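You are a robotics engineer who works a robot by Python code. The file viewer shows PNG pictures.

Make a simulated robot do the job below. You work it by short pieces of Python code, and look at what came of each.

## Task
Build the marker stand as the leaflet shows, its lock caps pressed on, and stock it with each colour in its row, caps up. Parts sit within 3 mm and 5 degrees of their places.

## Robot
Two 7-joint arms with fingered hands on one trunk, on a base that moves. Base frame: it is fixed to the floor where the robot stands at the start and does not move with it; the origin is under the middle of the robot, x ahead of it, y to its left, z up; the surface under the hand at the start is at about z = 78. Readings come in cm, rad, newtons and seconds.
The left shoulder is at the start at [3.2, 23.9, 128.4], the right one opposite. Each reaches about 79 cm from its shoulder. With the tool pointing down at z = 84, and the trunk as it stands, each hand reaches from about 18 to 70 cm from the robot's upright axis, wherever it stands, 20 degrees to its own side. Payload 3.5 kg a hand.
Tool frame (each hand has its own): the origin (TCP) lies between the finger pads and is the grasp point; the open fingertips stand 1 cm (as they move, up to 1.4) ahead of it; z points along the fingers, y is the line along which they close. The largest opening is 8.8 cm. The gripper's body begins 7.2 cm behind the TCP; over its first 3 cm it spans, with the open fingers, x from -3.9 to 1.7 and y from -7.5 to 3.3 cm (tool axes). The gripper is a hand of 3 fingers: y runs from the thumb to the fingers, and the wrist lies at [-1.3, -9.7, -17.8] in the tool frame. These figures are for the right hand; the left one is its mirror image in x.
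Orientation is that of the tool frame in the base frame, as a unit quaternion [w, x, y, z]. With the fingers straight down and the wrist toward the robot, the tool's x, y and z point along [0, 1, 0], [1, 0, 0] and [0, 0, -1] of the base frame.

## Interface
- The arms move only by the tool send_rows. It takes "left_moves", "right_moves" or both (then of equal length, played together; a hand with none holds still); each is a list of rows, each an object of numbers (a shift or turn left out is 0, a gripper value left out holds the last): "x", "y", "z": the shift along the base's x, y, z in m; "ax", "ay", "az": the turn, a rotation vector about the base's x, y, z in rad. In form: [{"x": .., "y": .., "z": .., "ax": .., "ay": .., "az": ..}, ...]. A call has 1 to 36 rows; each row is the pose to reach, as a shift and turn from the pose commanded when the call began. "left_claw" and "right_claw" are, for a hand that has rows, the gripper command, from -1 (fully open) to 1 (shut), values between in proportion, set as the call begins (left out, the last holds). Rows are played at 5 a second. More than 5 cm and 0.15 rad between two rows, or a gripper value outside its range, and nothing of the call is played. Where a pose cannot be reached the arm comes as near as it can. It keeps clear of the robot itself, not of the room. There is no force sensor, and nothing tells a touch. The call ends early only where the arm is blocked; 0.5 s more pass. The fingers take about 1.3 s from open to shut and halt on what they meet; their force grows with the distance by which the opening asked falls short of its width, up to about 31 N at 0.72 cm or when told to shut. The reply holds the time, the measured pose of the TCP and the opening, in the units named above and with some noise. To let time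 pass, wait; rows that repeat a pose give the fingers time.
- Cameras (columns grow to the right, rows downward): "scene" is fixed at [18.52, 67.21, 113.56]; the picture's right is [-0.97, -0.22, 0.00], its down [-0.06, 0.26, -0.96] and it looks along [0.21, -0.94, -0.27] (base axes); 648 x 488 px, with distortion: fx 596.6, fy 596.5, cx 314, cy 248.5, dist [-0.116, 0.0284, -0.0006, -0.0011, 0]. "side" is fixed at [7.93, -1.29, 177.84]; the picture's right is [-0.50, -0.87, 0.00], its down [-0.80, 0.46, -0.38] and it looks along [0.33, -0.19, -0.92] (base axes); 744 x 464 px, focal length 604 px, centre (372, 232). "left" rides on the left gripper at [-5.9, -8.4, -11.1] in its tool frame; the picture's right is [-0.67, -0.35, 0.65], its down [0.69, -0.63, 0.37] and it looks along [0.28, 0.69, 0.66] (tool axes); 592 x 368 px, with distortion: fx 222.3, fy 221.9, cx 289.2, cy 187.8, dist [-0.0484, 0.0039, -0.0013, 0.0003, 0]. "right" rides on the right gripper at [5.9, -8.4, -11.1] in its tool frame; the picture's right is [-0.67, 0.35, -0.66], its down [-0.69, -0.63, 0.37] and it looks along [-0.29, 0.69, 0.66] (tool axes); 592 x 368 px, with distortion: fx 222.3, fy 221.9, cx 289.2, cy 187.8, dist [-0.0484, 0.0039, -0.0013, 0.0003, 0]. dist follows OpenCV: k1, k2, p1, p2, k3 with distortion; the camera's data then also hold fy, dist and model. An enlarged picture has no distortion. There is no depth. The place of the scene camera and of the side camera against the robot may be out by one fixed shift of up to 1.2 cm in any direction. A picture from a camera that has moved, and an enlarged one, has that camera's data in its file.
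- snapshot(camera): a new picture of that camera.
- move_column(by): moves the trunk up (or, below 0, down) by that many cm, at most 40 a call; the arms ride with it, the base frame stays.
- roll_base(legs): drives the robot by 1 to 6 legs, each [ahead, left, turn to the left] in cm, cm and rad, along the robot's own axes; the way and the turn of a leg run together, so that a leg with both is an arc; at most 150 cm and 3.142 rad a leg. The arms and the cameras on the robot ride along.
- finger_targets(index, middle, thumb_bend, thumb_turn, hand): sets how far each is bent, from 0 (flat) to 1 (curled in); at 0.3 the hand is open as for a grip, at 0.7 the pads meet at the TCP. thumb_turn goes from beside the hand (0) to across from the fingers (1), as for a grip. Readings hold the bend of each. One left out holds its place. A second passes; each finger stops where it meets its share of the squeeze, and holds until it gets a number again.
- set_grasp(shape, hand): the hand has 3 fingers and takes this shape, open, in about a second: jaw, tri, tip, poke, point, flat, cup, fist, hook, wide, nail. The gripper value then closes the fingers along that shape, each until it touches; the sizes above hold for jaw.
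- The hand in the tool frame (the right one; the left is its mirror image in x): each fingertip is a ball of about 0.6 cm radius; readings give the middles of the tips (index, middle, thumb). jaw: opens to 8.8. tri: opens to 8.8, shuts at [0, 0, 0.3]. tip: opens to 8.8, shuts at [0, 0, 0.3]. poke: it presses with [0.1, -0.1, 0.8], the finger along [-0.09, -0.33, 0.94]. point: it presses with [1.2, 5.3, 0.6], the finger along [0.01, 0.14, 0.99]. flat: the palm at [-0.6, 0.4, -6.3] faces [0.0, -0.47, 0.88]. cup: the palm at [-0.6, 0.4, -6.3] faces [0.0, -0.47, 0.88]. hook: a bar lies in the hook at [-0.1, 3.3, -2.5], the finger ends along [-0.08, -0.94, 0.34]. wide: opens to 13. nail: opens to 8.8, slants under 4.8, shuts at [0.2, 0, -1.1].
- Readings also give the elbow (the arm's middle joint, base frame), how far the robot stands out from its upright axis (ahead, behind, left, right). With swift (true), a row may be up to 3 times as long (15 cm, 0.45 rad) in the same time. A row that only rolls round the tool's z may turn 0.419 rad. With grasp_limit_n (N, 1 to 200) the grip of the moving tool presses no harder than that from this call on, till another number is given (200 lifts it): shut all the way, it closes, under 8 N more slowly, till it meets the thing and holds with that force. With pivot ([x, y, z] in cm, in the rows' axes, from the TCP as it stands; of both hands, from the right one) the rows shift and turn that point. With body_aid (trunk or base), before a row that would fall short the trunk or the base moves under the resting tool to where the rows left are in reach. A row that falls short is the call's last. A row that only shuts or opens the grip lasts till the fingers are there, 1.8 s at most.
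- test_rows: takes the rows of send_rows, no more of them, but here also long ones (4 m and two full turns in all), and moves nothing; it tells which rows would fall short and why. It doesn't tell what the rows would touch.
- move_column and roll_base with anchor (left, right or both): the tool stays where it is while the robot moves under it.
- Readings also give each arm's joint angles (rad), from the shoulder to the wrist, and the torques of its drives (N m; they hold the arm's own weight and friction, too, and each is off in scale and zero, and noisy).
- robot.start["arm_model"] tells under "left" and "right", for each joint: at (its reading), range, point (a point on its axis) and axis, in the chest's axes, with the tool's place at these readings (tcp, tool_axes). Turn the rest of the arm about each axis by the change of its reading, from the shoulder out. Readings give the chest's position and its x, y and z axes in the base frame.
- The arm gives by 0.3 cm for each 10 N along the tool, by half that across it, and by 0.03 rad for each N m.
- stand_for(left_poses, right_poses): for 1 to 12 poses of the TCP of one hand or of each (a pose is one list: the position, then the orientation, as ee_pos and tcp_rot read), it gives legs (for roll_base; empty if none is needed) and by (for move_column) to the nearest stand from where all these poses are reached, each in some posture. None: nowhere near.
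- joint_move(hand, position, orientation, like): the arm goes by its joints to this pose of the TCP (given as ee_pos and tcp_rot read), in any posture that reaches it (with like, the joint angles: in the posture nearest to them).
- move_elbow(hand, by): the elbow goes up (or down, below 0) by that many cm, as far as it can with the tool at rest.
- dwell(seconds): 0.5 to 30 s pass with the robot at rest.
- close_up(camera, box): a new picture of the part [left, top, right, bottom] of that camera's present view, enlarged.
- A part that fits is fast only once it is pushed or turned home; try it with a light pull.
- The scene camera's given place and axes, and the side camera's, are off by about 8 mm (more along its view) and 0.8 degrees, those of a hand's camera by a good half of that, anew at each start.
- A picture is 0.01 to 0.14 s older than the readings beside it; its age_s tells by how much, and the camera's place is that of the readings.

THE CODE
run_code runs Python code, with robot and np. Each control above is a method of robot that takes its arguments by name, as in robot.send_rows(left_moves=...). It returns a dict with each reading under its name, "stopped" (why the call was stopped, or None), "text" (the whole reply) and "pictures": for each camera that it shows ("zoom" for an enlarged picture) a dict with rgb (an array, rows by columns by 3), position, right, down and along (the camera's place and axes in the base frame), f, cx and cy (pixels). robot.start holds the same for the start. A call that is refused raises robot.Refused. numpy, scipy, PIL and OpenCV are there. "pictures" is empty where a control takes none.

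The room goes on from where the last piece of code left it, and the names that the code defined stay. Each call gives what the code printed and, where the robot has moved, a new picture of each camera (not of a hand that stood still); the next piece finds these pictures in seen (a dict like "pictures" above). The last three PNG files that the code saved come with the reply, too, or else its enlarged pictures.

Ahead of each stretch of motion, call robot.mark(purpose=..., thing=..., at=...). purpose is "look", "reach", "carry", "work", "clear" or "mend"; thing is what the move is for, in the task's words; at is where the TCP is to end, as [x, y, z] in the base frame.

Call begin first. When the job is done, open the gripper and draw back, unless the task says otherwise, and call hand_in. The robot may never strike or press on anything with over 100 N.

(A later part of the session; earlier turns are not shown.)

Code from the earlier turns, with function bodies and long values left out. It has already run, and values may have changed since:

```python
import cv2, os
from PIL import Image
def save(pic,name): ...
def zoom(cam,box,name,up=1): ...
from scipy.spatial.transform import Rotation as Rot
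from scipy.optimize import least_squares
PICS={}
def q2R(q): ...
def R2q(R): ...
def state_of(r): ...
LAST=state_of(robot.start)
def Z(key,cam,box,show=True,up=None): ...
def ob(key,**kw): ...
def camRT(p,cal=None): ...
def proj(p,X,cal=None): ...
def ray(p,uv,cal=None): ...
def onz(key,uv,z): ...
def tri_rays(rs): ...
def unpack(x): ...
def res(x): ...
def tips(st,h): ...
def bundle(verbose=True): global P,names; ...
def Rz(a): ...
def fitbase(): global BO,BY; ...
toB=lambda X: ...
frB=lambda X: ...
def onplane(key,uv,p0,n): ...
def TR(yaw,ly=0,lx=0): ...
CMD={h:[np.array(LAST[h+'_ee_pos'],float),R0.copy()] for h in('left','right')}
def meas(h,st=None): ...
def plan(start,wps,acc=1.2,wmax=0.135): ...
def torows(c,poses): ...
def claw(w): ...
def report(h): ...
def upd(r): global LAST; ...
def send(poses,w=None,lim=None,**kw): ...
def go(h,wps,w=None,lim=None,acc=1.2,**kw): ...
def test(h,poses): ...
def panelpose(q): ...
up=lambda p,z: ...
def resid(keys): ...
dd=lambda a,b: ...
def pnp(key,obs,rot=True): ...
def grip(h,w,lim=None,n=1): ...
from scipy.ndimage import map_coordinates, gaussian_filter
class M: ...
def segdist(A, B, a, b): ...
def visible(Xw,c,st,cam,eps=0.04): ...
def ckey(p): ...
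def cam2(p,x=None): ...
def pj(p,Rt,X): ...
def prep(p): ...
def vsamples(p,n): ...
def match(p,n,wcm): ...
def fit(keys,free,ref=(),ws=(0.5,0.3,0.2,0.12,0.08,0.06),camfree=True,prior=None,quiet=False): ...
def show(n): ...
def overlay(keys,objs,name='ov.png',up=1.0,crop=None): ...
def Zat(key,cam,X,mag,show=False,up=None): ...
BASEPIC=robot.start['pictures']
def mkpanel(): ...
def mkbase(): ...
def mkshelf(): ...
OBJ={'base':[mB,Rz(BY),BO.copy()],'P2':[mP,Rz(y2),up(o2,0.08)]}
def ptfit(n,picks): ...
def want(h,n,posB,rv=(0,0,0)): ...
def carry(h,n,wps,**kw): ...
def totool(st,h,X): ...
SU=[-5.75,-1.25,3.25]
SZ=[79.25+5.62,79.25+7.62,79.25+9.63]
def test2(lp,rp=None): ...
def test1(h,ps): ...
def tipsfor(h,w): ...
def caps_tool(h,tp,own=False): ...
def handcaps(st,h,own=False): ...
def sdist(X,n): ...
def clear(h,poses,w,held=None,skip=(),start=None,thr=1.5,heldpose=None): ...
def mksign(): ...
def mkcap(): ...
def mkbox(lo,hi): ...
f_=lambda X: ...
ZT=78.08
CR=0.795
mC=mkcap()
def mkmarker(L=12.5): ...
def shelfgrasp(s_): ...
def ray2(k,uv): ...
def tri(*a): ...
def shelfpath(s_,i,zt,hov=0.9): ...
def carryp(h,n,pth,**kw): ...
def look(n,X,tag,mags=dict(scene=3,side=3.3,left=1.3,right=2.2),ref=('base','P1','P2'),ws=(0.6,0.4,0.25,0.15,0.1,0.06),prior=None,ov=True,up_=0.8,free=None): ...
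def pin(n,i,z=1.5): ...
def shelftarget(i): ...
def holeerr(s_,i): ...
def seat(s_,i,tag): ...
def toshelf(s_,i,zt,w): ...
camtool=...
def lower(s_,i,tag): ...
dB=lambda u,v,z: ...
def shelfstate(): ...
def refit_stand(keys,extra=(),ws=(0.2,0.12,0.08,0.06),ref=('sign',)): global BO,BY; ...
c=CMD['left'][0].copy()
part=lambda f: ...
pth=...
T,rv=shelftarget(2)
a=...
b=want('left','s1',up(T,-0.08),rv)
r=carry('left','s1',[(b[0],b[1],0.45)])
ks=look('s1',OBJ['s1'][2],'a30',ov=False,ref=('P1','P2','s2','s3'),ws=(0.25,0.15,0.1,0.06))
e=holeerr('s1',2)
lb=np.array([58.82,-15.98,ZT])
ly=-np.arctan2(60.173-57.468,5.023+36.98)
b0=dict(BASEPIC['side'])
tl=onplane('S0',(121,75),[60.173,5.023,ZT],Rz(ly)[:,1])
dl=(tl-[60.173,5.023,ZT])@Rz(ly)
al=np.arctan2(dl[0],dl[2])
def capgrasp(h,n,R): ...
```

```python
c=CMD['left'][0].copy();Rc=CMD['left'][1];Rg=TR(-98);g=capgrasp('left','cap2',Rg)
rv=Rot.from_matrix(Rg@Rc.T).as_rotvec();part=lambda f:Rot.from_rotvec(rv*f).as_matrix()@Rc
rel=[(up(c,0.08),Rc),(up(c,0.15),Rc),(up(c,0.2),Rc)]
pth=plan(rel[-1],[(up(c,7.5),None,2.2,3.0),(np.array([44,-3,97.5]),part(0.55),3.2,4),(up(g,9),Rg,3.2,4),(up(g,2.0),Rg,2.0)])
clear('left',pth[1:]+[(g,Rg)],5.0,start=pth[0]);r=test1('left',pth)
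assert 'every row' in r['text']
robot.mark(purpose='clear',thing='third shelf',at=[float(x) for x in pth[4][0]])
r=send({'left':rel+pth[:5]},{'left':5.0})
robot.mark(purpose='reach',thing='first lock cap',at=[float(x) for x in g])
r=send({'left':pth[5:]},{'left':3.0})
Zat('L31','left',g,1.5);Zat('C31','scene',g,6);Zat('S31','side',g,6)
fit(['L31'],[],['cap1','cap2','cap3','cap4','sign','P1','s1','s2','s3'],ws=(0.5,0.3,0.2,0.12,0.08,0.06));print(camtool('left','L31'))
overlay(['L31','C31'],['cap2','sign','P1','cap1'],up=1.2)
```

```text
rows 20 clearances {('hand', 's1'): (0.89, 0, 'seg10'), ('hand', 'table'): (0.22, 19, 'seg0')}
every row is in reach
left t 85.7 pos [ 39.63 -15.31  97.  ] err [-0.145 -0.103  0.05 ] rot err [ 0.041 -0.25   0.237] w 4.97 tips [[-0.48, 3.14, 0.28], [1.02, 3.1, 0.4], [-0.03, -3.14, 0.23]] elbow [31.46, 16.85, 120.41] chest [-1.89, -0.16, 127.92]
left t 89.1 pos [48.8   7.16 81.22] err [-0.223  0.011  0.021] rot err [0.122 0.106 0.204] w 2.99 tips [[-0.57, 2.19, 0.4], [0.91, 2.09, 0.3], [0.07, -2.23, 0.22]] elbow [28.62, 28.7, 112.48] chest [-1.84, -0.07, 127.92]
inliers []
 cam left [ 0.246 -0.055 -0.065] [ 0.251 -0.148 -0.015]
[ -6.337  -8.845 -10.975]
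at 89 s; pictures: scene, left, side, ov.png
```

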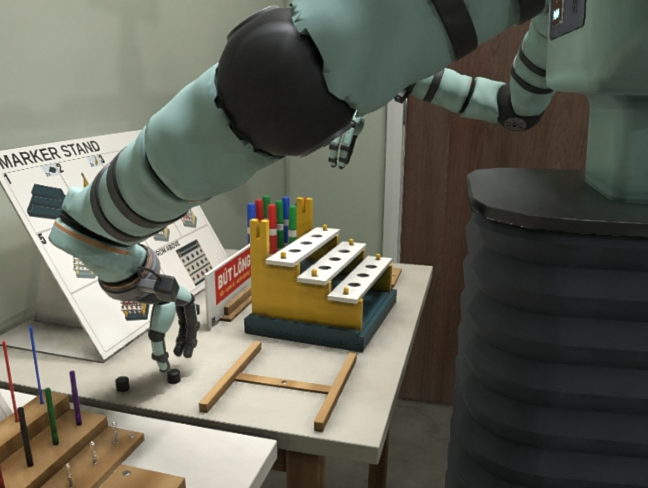

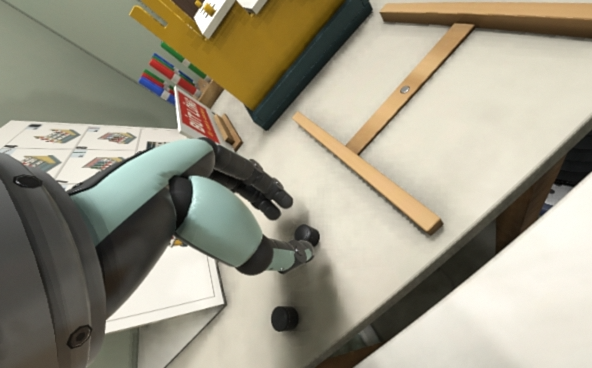

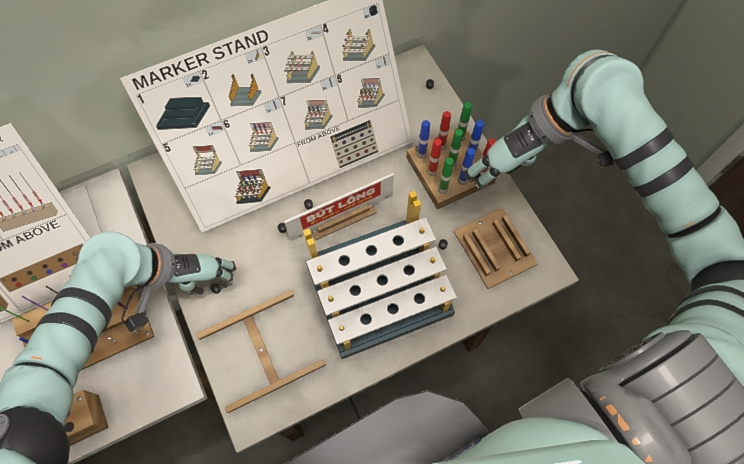

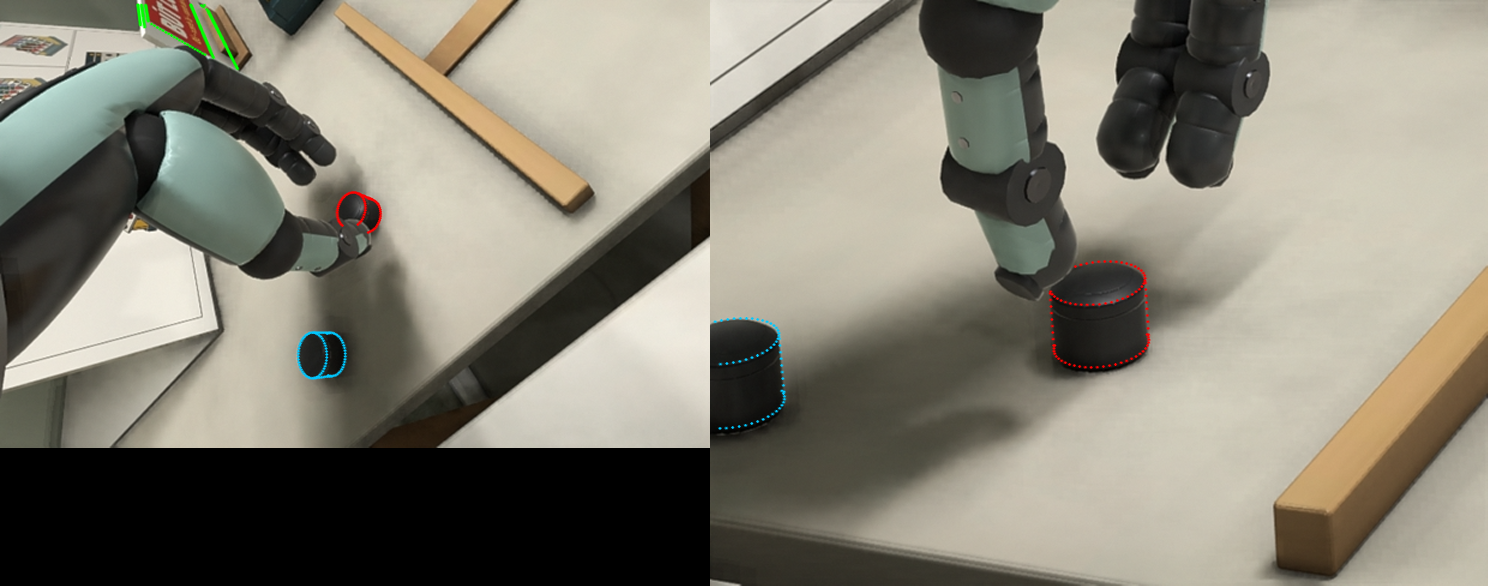

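```python
CT={'left':np.array([-6.01,-8.97,-11.06])}
def handerr(h,k):
    "true minus commanded TCP, base axes"
    e=CMD[h][1]@(camtool(h,k)-CT[h]);print('hand error',e,'reading error',meas(h)[0]-CMD[h][0]);return e
e=handerr('left','L31')
r=go('left',[(up(g-e,1.3),Rg,0.8,0.4),(g-e,Rg,0.8)])
r=grip('left',0,lim=14)
Zat('L32','left',g,3,True);Zat('C32','scene',g,6,True);Zat('S32','side',g,6,True);Zat('L32w','left',g,1.3)
fit(['L32w'],[],['cap1','cap3','cap4','sign','P1','s1','s2','s3','base'],ws=(0.4,0.2,0.12,0.08,0.06));e=handerr('left','L32w')
fit(['L32','C32','S32'],['cap2'],[],ws=(0.2,0.12,0.08,0.05),camfree=False,prior={'cap2':[.3,.3,.1,.03,.03,.001]})
print('cap in tool',(OBJ['cap2'][2]-CMD['left'][0]-e)@CMD['left'][1])
```

```text
hand error [-0.341 -0.079 -0.085] reading error [-0.223  0.011  0.021]
left t 90.0 pos [48.99  7.12 79.27] err [-0.374 -0.108 -0.014] rot err [0.122 0.106 0.204] w 2.99 tips [[-0.57, 2.19, 0.4], [0.91, 2.09, 0.3], [0.07, -2.23, 0.22]] elbow [28.6, 25.84, 111.76] chest [-1.84, -0.08, 127.91]
left t 91.5 pos [49.02  7.15 79.29] err [-0.344 -0.078  0.006] rot err [ 0.229 -0.016  0.204] w 0.95 tips [[-0.47, 0.93, 0.29], [0.94, 1.06, 0.2], [-0.01, -1.15, 0.28]] elbow [28.6, 25.84, 111.76] chest [-1.84, -0.08, 127.91]
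inliers []
 cam left [ 0.236 -0.182 -0.066] [ 0.256  0.002 -0.029]
hand error [-0.192 -0.084 -0.1  ] reading error [-0.344 -0.078  0.006]
inliers [('L32', 'cap2', 27, 0.52), ('C32', 'cap2', 19, 0.32), ('S32', 'cap2', 20, 0.4)]
cap2 in stand frame [10.263 25.55  78.038] rotvec deg [0.079 0.277 8.021]
cap in tool [-0.009  0.296  1.146]
at 92 s; pictures: scene, left, side, L32.png, C32.png, S32.png
```

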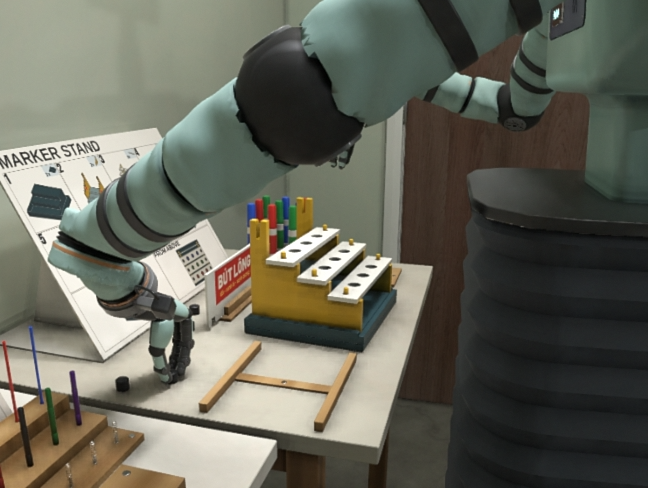

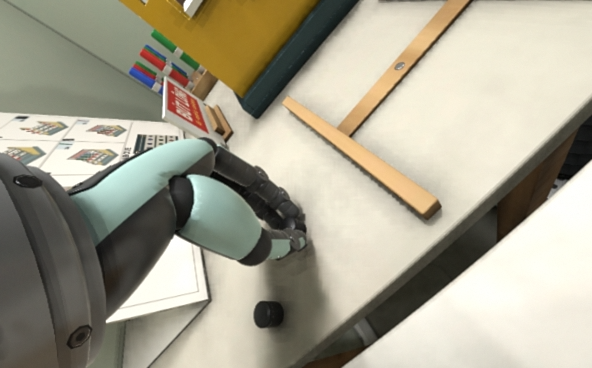

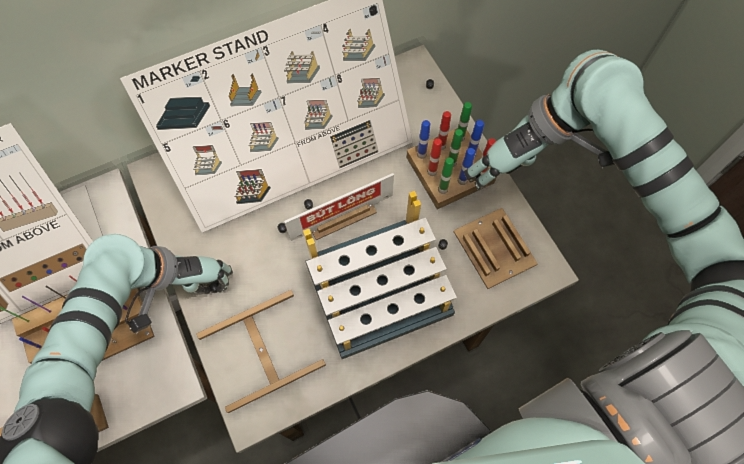

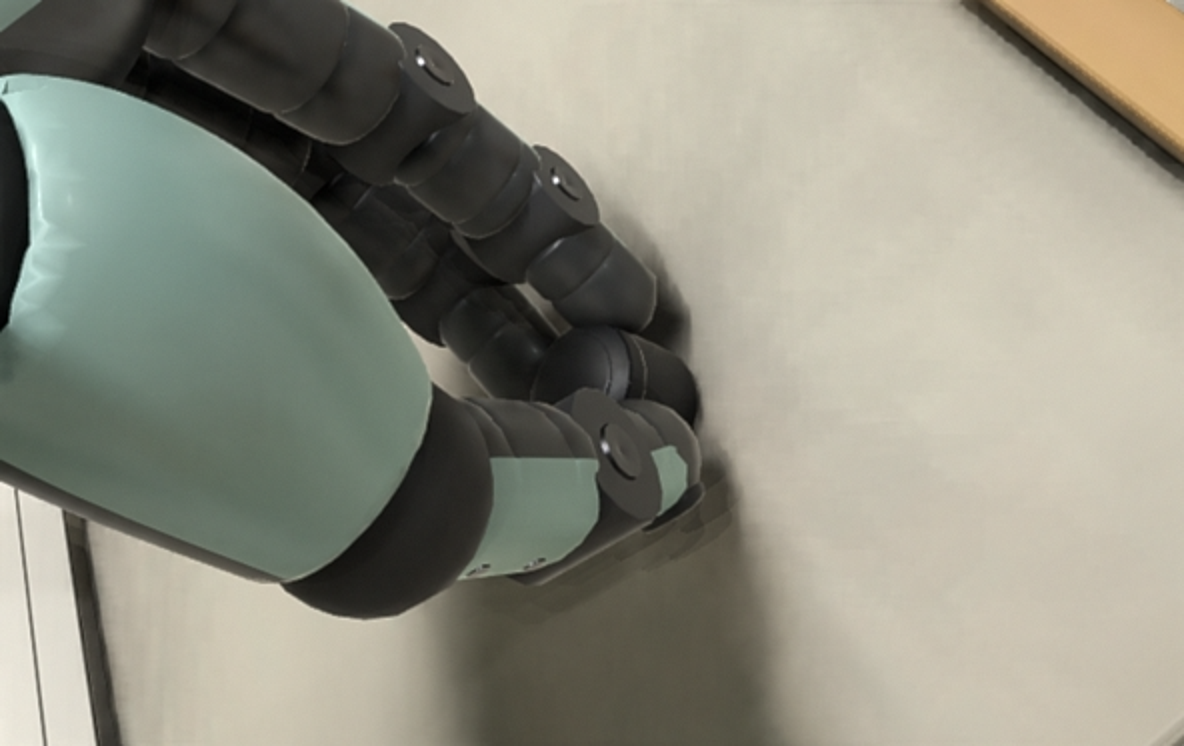

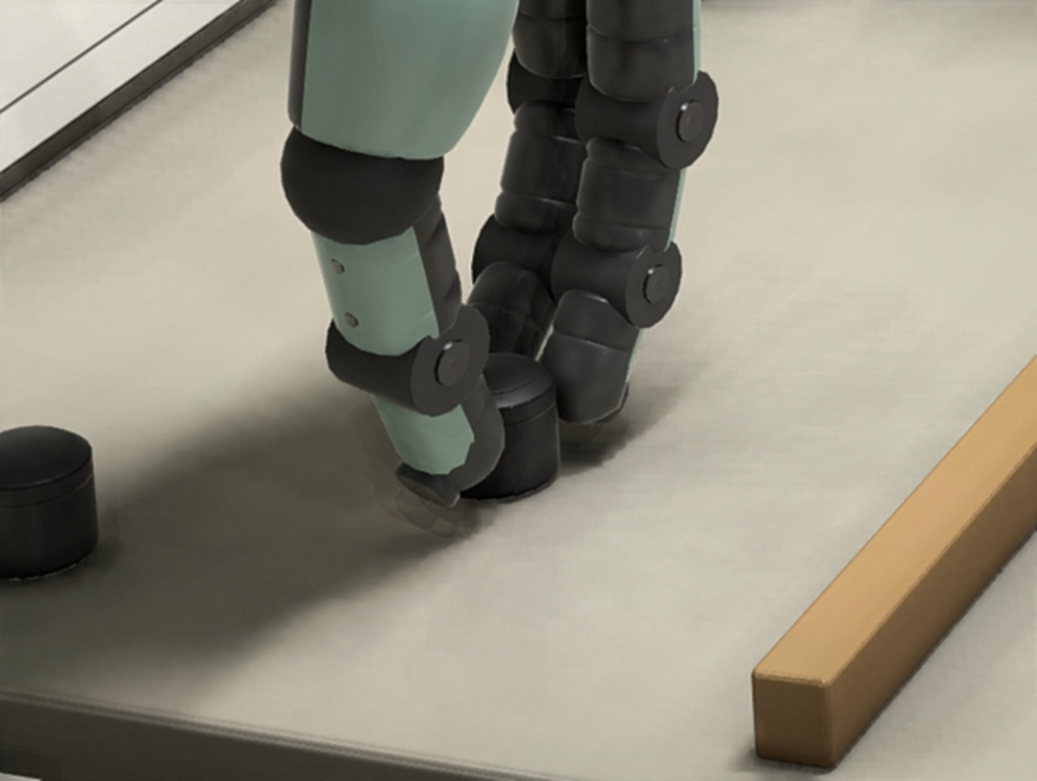

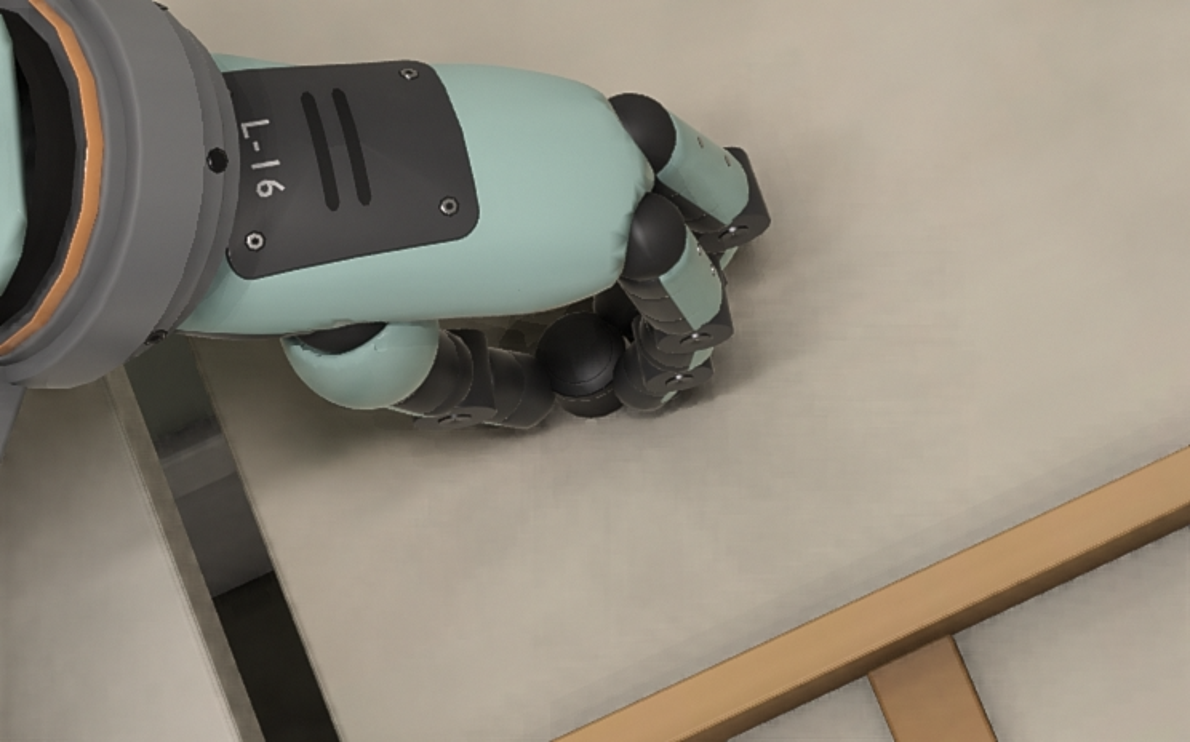

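```python
src4=r'''
from scipy.spatial import ConvexHull
_a=np.linspace(0,2*np.pi,120,endpoint=False);_c=np.stack([np.cos(_a),np.sin(_a),0*_a],1)
CAPPTS=np.concatenate([_c*r+[0,0,z] for r,z in[(CR-.02,0),(CR,.03),(CR,1.17),(.62,1.27),(.35,1.33),(.1,1.35)]])
def capsil(p,n):
    m,R,t=OBJ[n];Rt=cam2(p);uv,z=pj(p,Rt,CAPPTS@R.T+t);hv=ConvexHull(uv).vertices;Xl=[];N=[];cen=uv.mean(0);sc=p['f']/z.mean()
    for a,b in zip(hv,np.roll(hv,-1)):
        d=uv[b]-uv[a];L=np.linalg.norm(d);k=max(1,int(L/sc/0.05));nr=np.array([d[1],-d[0]])/L;nr*=np.sign(nr@(uv[a]-cen))
        for s in (np.arange(k)+.5)/k: Xl.append(CAPPTS[a]*(1-s)+CAPPTS[b]*s);N.append(nr)
    Xl=np.array(Xl);N=np.array(N);Xw=Xl@R.T+t;keep=OBJ.pop(n)
    global handcaps
    hc=handcaps;handcaps=lambda st,h,own=False:[(a,b,r-0.3) for a,b,r in hc(st,h,own)]
    try: ok=visible(Xw,Rt[1],p['state'],p['cam'])
    finally: handcaps=hc;OBJ[n]=keep
    uv=pj(p,Rt,Xw)[0];H,W=p['rgb'].shape[:2];ok&=(uv[:,0]>5)&(uv[:,0]<W-5)&(uv[:,1]>5)&(uv[:,1]<H-5)
    return Xl[ok],uv[ok],N[ok],sc
def capmatch(p,n,wcm):
    Xl,uv,nr,sc=capsil(p,n)
    if len(Xl)==0: return None
    Wd=max(2.5,wcm*sc);s=np.arange(-np.ceil(Wd)-2,np.ceil(Wd)+2.01,0.5)
    if 'y' not in p: p['y']=gaussian_filter(p['rgb'].max(2).astype(float),0.6)
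    Q=uv[:,None]+nr[:,None]*s[None,:,None];pr=map_coordinates(p['y'],[Q[...,1]-.5,Q[...,0]-.5],order=1,mode='nearest')
    gr=pr[:,2:]-pr[:,:-2];s=s[1:-1];gr2=np.where(pr[:,1:-1]<150,gr,0);i=np.clip((gr2*np.exp(-.5*(s/Wd)**2)).argmax(1),3,len(s)-4);k=np.arange(len(i))
    a,b,c=gr[k,i-1],gr[k,i],gr[k,i+1];d=s[i]+.5*np.clip(.5*(a-c)/(a-2*b+c-1e-9),-1,1)
    ins=pr[k,np.maximum(i-3,0)];out=pr[k,np.minimum(i+5,pr.shape[1]-1)];ok=(b>8)&(ins<75)&(out-ins>25)&(np.abs(d)<Wd)
    return Xl[ok],(uv+nr*d[:,None])[ok],nr[ok],np.ones(ok.sum()),sc
def capfit(keys,n,ws=(0.3,0.2,0.12,0.07,0.05),sig=(.3,.3,.3,.06,.06)):
    m,R0_,t0=OBJ[n];x=np.zeros(5)
    for w in ws:
      for it in range(2):
        ms=[(k,capmatch(PICS[k],n,w)) for k in keys];ms=[(k,q) for k,q in ms if q is not None and len(q[0])>2]
        def res(x,parts=False):
            R=Rot.from_rotvec([x[3],x[4],0]).as_matrix()@R0_;t=t0+x[:3]+(R0_-R)@[0,0,.7];r=[]
            for k,(Xl,q,nr,wt,sc) in ms:
                e=((pj(PICS[k],cam2(PICS[k]),Xl@R.T+t)[0]-q)*nr).sum(1)/sc;s0=max(0.025,0.3*w)
                r.append((k,len(e),round(float(np.mean(np.abs(e)<.04)),2)) if parts else 0.6*np.sign(e)*np.sqrt(np.log1p((e/s0)**2)))
            return r if parts else np.concatenate(r+[x/np.array(sig)])
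        x=least_squares(res,x,max_nfev=10).x;R=Rot.from_rotvec([x[3],x[4],0]).as_matrix()@R0_;OBJ[n]=[m,R,t0+x[:3]+(R0_-R)@[0,0,.7]]
    print(n,res(x,True),'pos',toB(OBJ[n][2]),'tilt',np.degrees(OBJ[n][1][:,2]@Rz(BY))[:2])
def capov(keys,n,name='ov.png',size=400,cm=5.0,extra=()):
    ims=[]
    for k in keys:
        p=PICS[k];c,z=pj(p,cam2(p),up(OBJ[n][2],0.4)[None]);s=size/(cm*p['f']/z[0]);A=np.array([[s,0,size/2-s*c[0,0]+.5*s-.5],[0,s,size/2-s*c[0,1]+.5*s-.5]])
        im=cv2.warpAffine((255*(p['rgb']/255.)**0.65).astype(np.uint8),A,(size,size),flags=cv2.INTER_CUBIC)
        for pts,col in[(capsil(p,n)[1][::2],(255,0,0))]+[(vsamples(p,e)[1],(0,200,0)) for e in extra]:
            for u,v in (pts-c[0])*s+size/2-.5: cv2.circle(im,(int(u*16),int(v*16)),14,col,-1,cv2.LINE_AA,4)
        ims.append(im)
    Image.fromarray(np.concatenate(ims,1)).save(name)
STAND=['P1','P2','s1','s2','s3']
def caplook(h,n,tag,cams=('scene','side','left','right'),ws=(0.3,0.2,0.12,0.07,0.05),ref=None,sig=(.3,.3,.3,.06,.06),extra=()):
    X=up(OBJ[n][2],0.3);keys=[]
    for c in cams:
        if c in('left','right'):
            Zat(tag+c+'w',c,X,1.3 if c==h else 2.2);fit([tag+c+'w'],[],ref or STAND,ws=(0.35,0.2,0.12,0.08,0.06),quiet=True)
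        Zat(tag+c,c,X,3.5 if c==h else 6);keys.append(tag+c)
    capfit(keys,n,ws,sig);capov(keys,n,extra=extra);return keys
'''
open('cap.py','w').write(src4);exec(src4)
OBJ['cap2']=[mC,np.eye(3),np.array([49.16,7.05,78.07])]
capfit(['L32','C32','S32'],'cap2')
print('cap in tool',(OBJ['cap2'][2]-CMD['left'][0]-e)@CMD['left'][1])
capov(['L32','C32','S32'],'cap2','ov0.png')
def capto(h,n,X,R=None):
    "tool pose that puts the cap's bottom centre at X (base frame); R: new tool orientation"
    R=CMD[h][1] if R is None else R
    return np.asarray(X)-R@CMD[h][1].T@(OBJ[n][2]-CMD[h][0]),R
c=CMD['left'][0].copy();e1=capto('left','cap2',up(pin('P1',0),0.6))
pth=plan(CMD['left'],[(up(c,3),None,2.0,2.0),(np.array([37,-1,90.3]),None,3.2,5),(up(e1[0],2.0),None,2.5,1.5),(e1[0],None,1.2)])
clear('left',pth,1.6,held='cap2',skip=['table']);r=test1('left',pth)
assert 'every row' in r['text']
robot.mark(purpose='carry',thing='first lock cap',at=[float(x) for x in capto('left','cap2',pin('P1',0,0.6))[0]])
r=carryp('left','cap2',pth)
caplook('left','cap2','a33',extra=['P1']);print('cap vs pin',(OBJ['cap2'][2]-pin('P1',0))@Rz(BY))
```

```text
cap2 [('S32', 31, 0.74)] pos [10.639 25.897 78.234] tilt [-0.784  0.153]
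cap in tool [ 0.367 -0.05   0.951]
rows 14 clearances {('hand', 's2'): (1.08, 13, 'seg5'), ('held', 'P1'): (0.75, 13), ('hand', 'P1'): (1.17, 13, 'seg0'), ('held', 's3'): (1.48, 13)}
every row is in reach
left t 94.7 pos [30.35 -7.73 88.18] err [-0.313 -0.028  0.194] rot err [0.237 0.098 0.204] w 0.0 tips [[-0.68, -0.01, 0.32], [0.97, 0.17, 0.33], [0.17, 0.25, 0.01]] elbow [31.37, 28.15, 117.52] chest [-1.86, -0.09, 127.91]
cap2 [('a33scene', 20, 0.95), ('a33side', 5, 0.4), ('a33left', 6, 0.83), ('a33right', 56, 0.86)] pos [-5.486  8.671 87.064] tilt [3.516 2.69 ]
cap vs pin [0.309 0.168 0.729]
at 98 s; pictures: scene, left, side, ov0.png, ov.png
```

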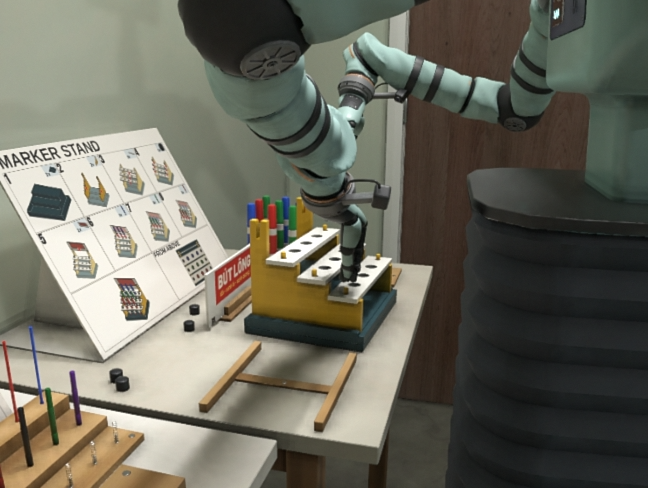

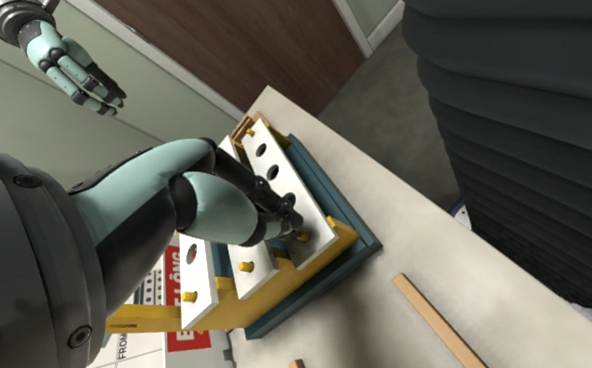

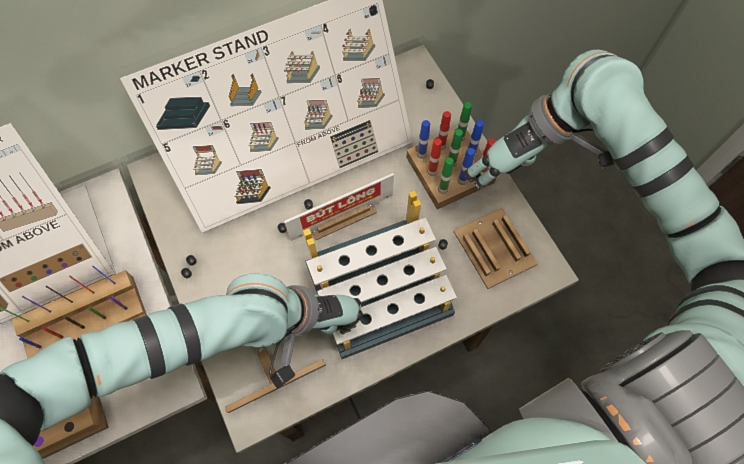

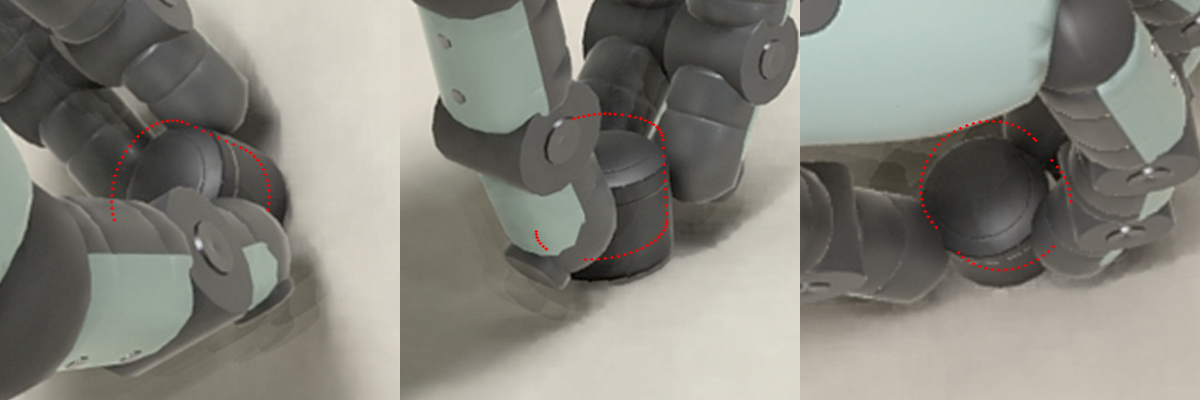

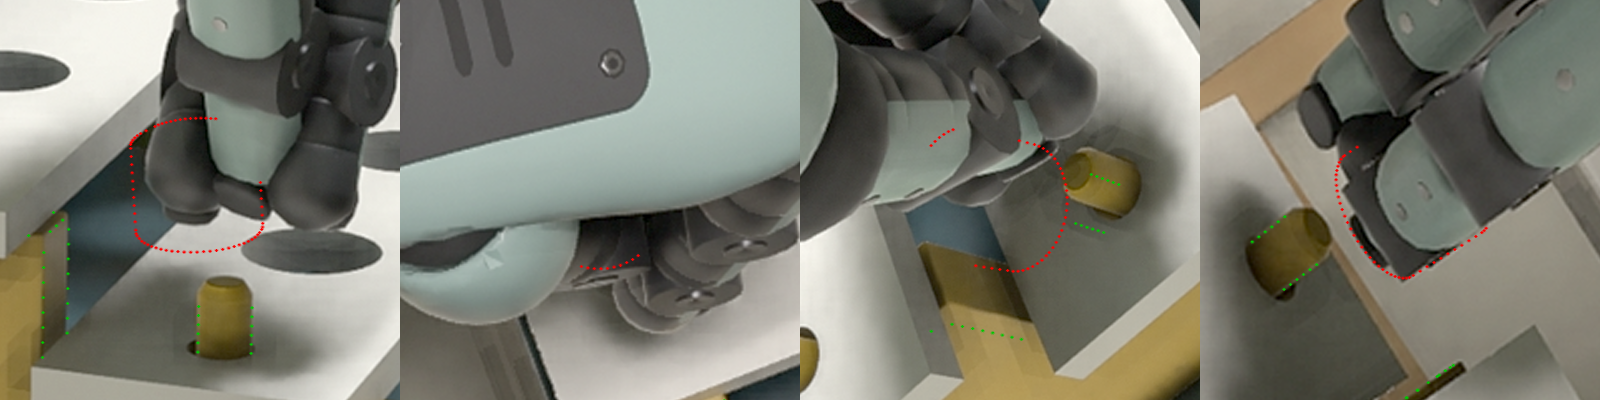

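```python
X=np.array([55,9.5,78.6]);Zat('C34','scene',X,6);Zat('S34','side',X,6)
a=np.asarray(Image.fromarray(PICS['C34']['rgb']).crop((124,94,524,394)).resize((800,600),Image.BICUBIC));b=np.asarray(Image.fromarray(PICS['S34']['rgb']).crop((172,82,572,382)).resize((800,600),Image.BICUBIC))
Image.fromarray((255*(np.concatenate([a,b],1)/255.)**0.7).astype(np.uint8)).save('ov.png')
```

```text
at 100 s; pictures: ov.png
```

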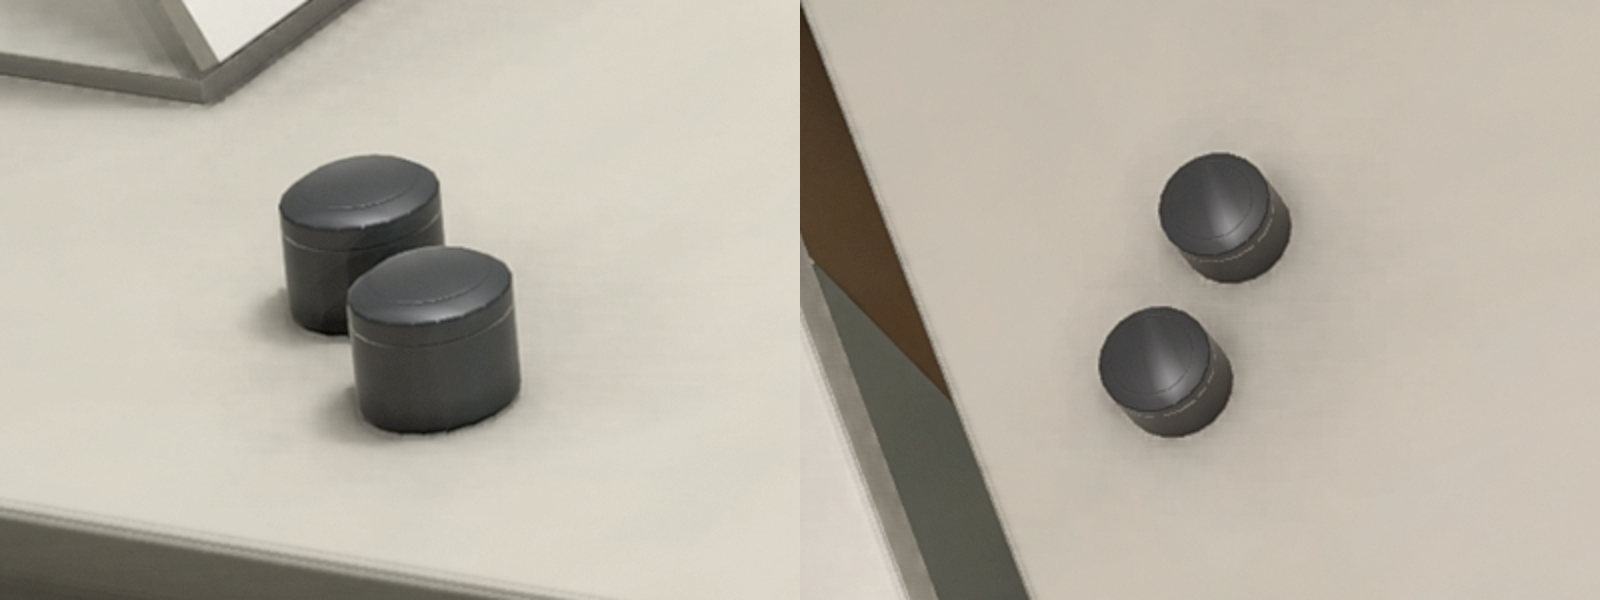

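```python
pc=lambda uv,k,o:((np.array(uv)-[o,0])/2+([124,94] if k=='C34' else [172,82]))*1.6
for n,a,b in[('cap2',(360,188),(1216,203)),('cap1',(430,281),(1155,358))]:
    X,e_=tri(('C34',pc(a,'C34',0)),('S34',pc(b,'S34',800)));OBJ[n]=[mC,np.eye(3),np.array([X[0],X[1],78.07])];print(n,X,e_)
for n in('cap1','cap2'): capfit(['C34','S34'],n,ws=(0.15,0.08,0.05),sig=(.3,.3,.05,.005,.005));print(OBJ[n][2])
def tshort(h,ps):
    r=robot.test_rows(**{h+'_moves':torows(CMD[h],ps)});t=r['text'].split('\n')[0]
    print(t[:20] if 'every' in t else t[t.find('('):].replace('with body_aid the robot looks for a place from which the rows are in reach','')[:170]);return 'every' in t
for n,yws in[('cap1',[-125,-98,-60,20,40]),('cap2',[-98,-20,10,40]),('cap3',[-85,-70,-55]),('cap4',[-90,-75])]:
    for yw in yws:
        R=TR(yw);g=capgrasp('left',n,R);print(n,yw,end=' ');clear('left',[(g,R)],2.8,skip=[n,'table'],start=(up(g,6),R),thr=1.2);tshort('left',[(up(g,14),R),(g,R)])
```

```text
cap2 [55.966  8.66  79.248] [0.004, 0.004]
cap1 [54.203 10.336 79.258] [0.002, 0.002]
cap1 [('C34', 69, 0.99), ('S34', 138, 1.0)] pos [14.806 29.725 78.035] tilt [0.079 0.046]
[54.203 10.353 78.035]
cap2 [('C34', 83, 1.0), ('S34', 140, 1.0)] pos [16.779 28.329 78.035] tilt [0.059 0.036]
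[55.962  8.694 78.035]
cap1 -125 rows 1 clearances {('hand', 'cap2'): (0.84, 0, 'seg5')}
(row 1: the arm is stretched; short by 0.9 cm and 0.017 rad; the last pose is in reach with the trunk moved by -20.0 cm; )
cap1 -98 rows 1 clearances {('hand', 'cap2'): (-0.09, 0, 'seg5')}
(row 2: the arm is stretched; short by 5.3 cm and 0.0 rad; the last pose is in reach with the trunk moved by -10.0 cm; )
cap1 -60 rows 1 clearances {('hand', 'cap2'): (-0.94, 0, 'seg5')}
every row is in reac
cap1 20 rows 1 clearances {('hand', 'cap2'): (0.3, 0, 'seg0')}
every row is in reac
cap1 40 rows 1 clearances {('hand', 'cap2'): (0.97, 0, 'seg0')}
every row is in reac
cap2 -98 rows 1 clearances {('hand', 'cap1'): (0.54, 0, 'seg10')}
(row 2: the arm is stretched; short by 9.4 cm and 0.0 rad; the last pose is in reach with the trunk moved by -15.0 cm; )
cap2 -20 rows 1 clearances {('hand', 'cap1'): (-0.3, 0, 'seg10')}
every row is in reac
cap2 10 rows 1 clearances {('hand', 'cap1'): (0.78, 0, 'seg10')}
every row is in reac
cap2 40 rows 1 clearances {}
every row is in reac
cap3 -85 rows 1 clearances {('hand', 'sign'): (0.77, 0, 'seg14')}
(row 2: the arm is stretched; short by 9.0 cm and 0.0 rad; the last pose is in reach with the trunk moved by -15.0 cm; )
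cap3 -70 rows 1 clearances {('hand', 'sign'): (0.88, 0, 'seg14')}
(row 2: the arm is stretched; short by 4.1 cm and 0.0 rad; the last pose is in reach with the trunk moved by -10.0 cm; )
cap3 -55 rows 1 clearances {('hand', 'sign'): (0.95, 0, 'seg14')}
(row 2: the arm is stretched; short by 1.0 cm and 0.0 rad; the last pose is in reach with the trunk moved by -10.0 cm; )
cap4 -90 rows 1 clearances {}
(row 1: the arm is stretched; short by 4.0 cm and 0.017 rad; the last pose is in reach with the trunk moved by -20.0 cm; )
cap4 -75 rows 1 clearances {}
(row 1: the arm is stretched; short by 1.4 cm and 0.017 rad; the last pose is in reach with the trunk moved by -20.0 cm; )
at 103 s; pictures: scene, side
```

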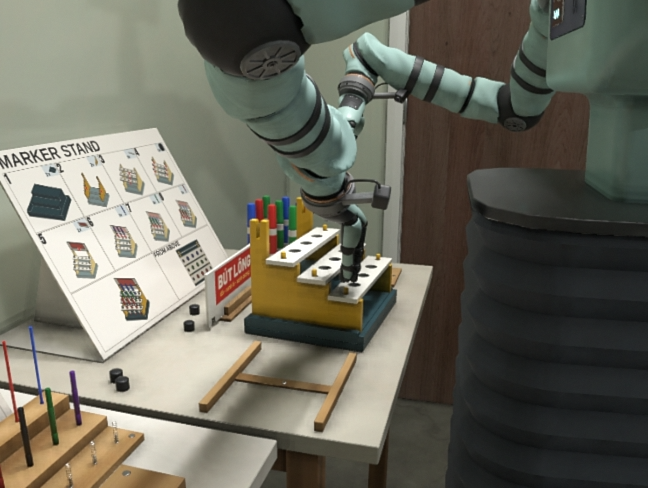

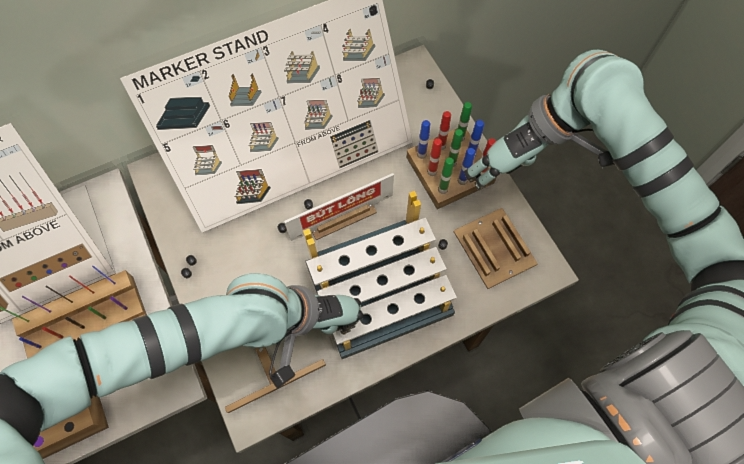

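```python
Z('Sb9','side',[220,290,620,464],up=1.3);Z('Cb9','scene',[350,130,648,488],up=1.3)
print([onz('S0',uv,ZT) for uv in[(239,452),(578,280),(128,163)]])
print(LAST['stands out'],LAST['chest position'])
```

```text
[array([23.407, 14.652, 78.08 ]), array([ 20.088, -47.704,  78.08 ]), array([80.032, 11.494, 78.08 ])]
[39.7, 23.1, 34.2, 54.5] [-1.86, -0.09, 127.91]
at 105 s; pictures: Sb9.png, Cb9.png
```

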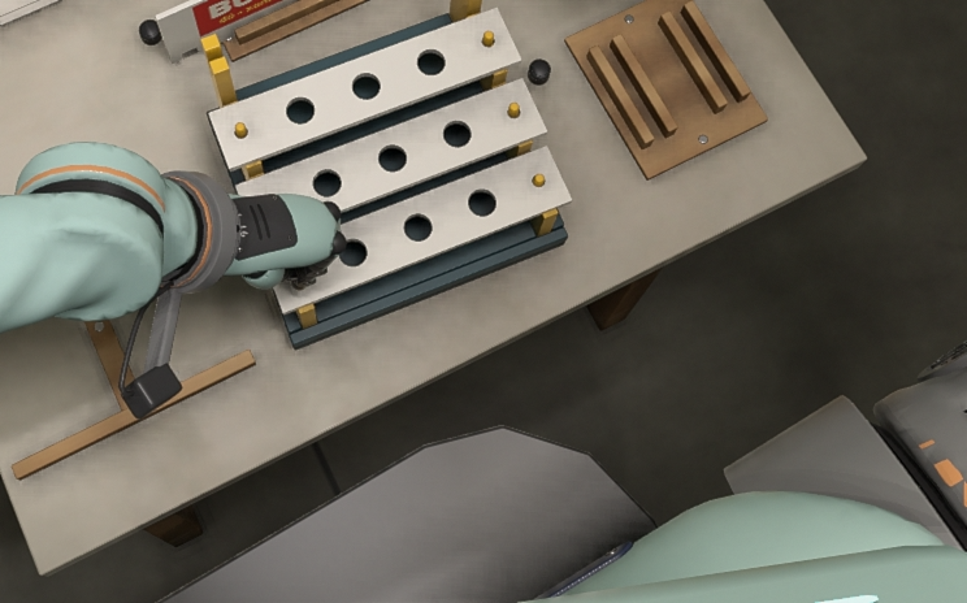

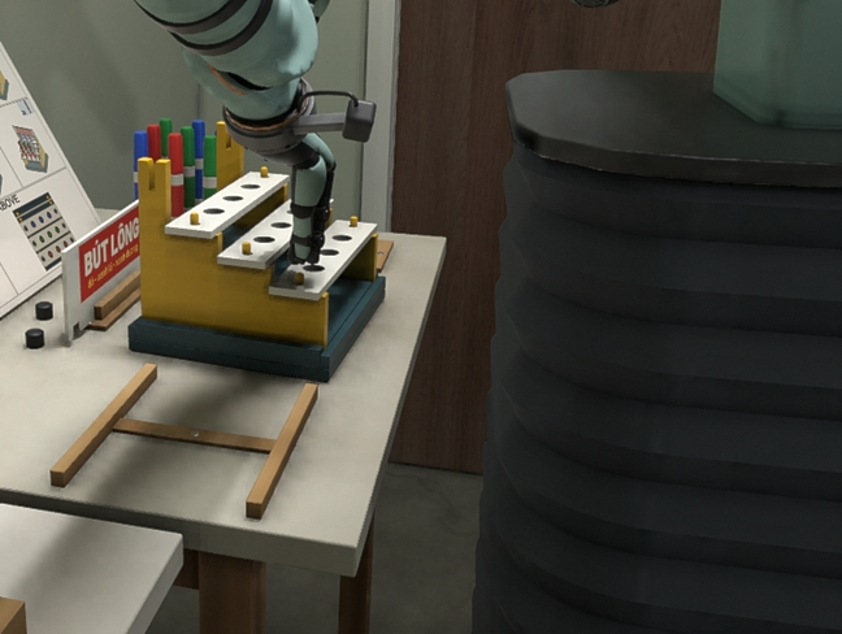

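```python
Rg=TR(-125);g=capgrasp('left','cap1',Rg)
robot.mark(purpose='mend',thing='lock cap',at=[float(x) for x in g])
r=robot.move_column(by=-20,anchor='both');upd(r);report('left');report('right')
print(LAST['stands out'],LAST['chest axes'],LAST['trunk travel left (down, up)'],LAST['robot x, y, heading'])
for n,yws in[('cap1',[-125]),('cap2',[-98]),('cap3',[-85]),('cap4',[-90])]:
    for yw in yws:
        R=TR(yw);g=capgrasp('left',n,R);print(n,yw,end=' ');tshort('left',[(up(CMD['left'][0],5),CMD['left'][1]),(up(g,14),R),(g,R),(up(g,14),R),(pin('P1',1,3),TR(-98)),(pin('P1',1,1),TR(-98))])
for n,yw in[('cap5',0),('cap6',0),('cap6',-15),('cap4',82)]:
    R=TR(yw);g=capgrasp('right',n,R);print(n,yw,end=' ');tshort('right',[(up(g,18),R),(g,R),(up(g,18),R),(pin('P2',0,5),TR(82)),(pin('P2',0,1),TR(82))])
```

```text
left t 108.9 pos [30.3  -7.78 88.17] err [-0.363 -0.078  0.184] rot err [ 0.221 -0.13   0.09 ] w 0.0 tips [[-0.62, 0.01, 0.3], [0.89, 0.23, 0.44], [0.29, 0.1, 0.17]] elbow [39.93, 29.42, 110.04] chest [4.29, -0.11, 107.31]
right t 108.9 pos [ 36.3  -36.78  99.47] err [-0.2   0.22  0.47] rot err [ 0.102 -0.113 -0.169] w 3.47 tips [[0.57, 2.31, 0.25], [-0.97, 2.32, 0.29], [0.0, -2.39, 0.18]] elbow [10.07, -53.97, 102.45] chest [4.29, -0.11, 107.31]
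[46.4, 23.3, 35.6, 60.7] [[0.9717, 0.0003, -0.2363], [0.0, 1.0, 0.0015], [0.2363, -0.0015, 0.9717]] [-15.4, 30.0] [-0.02, 0.0, -0.0]
cap1 -125 every row is in reac
cap2 -98 every row is in reac
cap3 -85 every row is in reac
cap4 -90 every row is in reac
cap5 0 (row 1: joint 4 at its end (1 is at the shoulder); short by 0.3 cm and 0.052 rad; another posture of the arm reaches the last pose; )
cap6 0 every row is in reac
cap6 -15 every row is in reac
cap4 82 every row is in reac
at 109 s; pictures: scene, side
```

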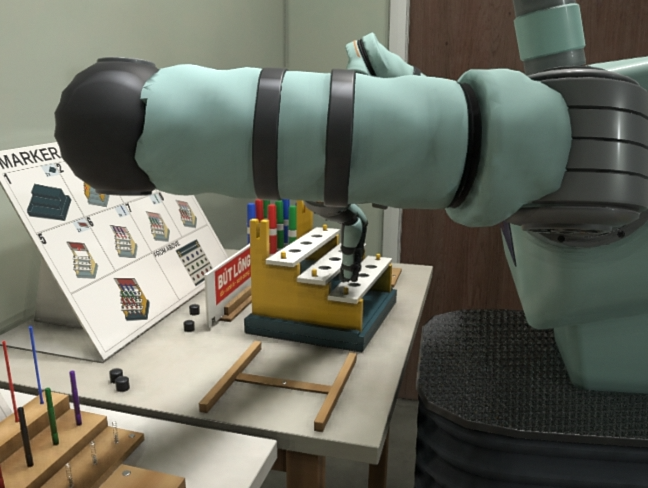

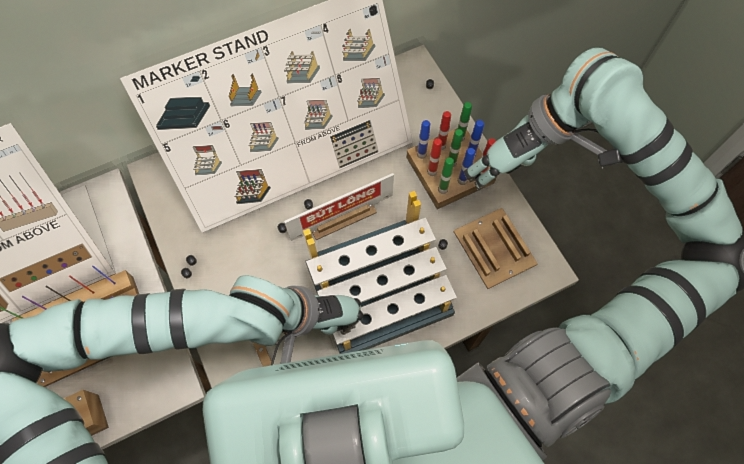

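```python
b0=dict(BASEPIC['scene']);
def undist(b,uv):
    K=np.array([[b['f'],0,b['cx']],[0,b.get('fy',b['f']),b['cy']],[0,0,1]]);q=cv2.undistortPoints(np.array([[uv]],float),K,np.array(b['dist'],float))[0,0];return q*b['f']+[b['cx'],b['cy']]
b0.update(cam='scene',up=1);PICS['C0']=b0
for nm,a,b in[('blue',(30,326),(93,267)),('red',(5,342),(67,274)),('purple',(72,371),(112,299)),('green',(47,389),(88,309))]: print(nm,tri(('C0',undist(b0,a)),('S0',b)))
Rg=TR(-125);g=capgrasp('left','cap1',Rg);c=CMD['left'][0].copy()
pth=plan(CMD['left'],[(up(c,3.5)+[0,1,0],None,2.0,2.5),(np.array([42,4,93.]),TR(-112),3.2,4),(up(g,8),Rg,3.0)])
clear('left',pth,2.8);assert tshort('left',pth)
r=send({'left':pth},{'left':2.8})
Image.new('RGB',(8,8)).save('none.png')
```

```text
blue (array([57.006, 21.098, 90.011]), [0.048, 0.048])
red (array([57.462, 24.708, 90.013]), [0.35, 0.35])
purple (array([52.692, 21.331, 85.887]), [0.028, 0.028])
green (array([52.903, 25.102, 85.919]), [0.051, 0.051])
rows 14 clearances {('hand', 's2'): (1.15, 0, 'seg5')}
every row is in reac
left t 114.5 pos [53.89 10.4  87.31] err [-0.236 -0.104  0.145] rot err [ 0.075 -0.144 -0.166] w 2.57 tips [[-0.56, 1.93, 0.38], [0.96, 2.0, 0.22], [-0.05, -2.1, 0.34]] elbow [37.96, 35.86, 105.96] chest [4.47, -0.08, 107.21]
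at 115 s; pictures: scene, left, side, none.png
```

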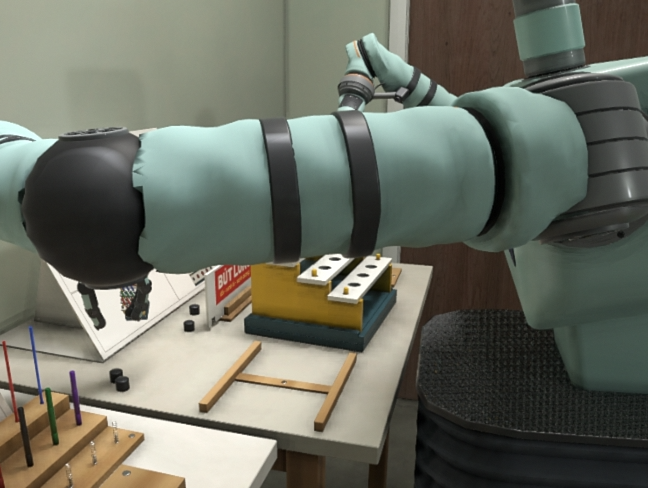

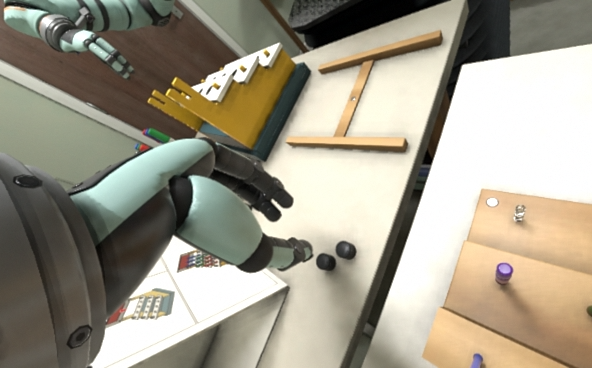

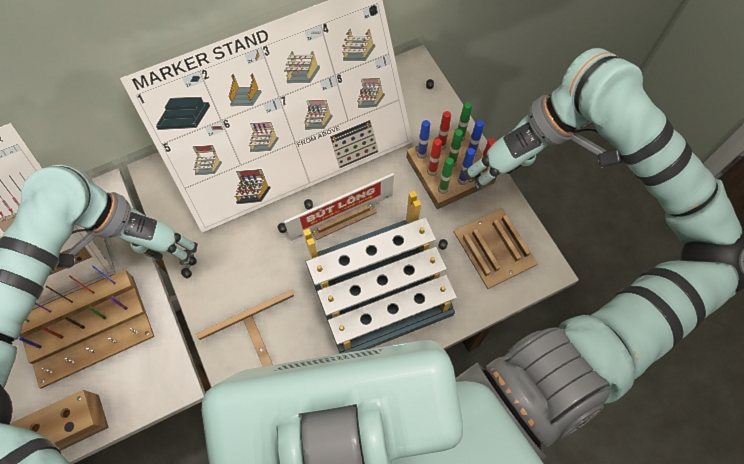

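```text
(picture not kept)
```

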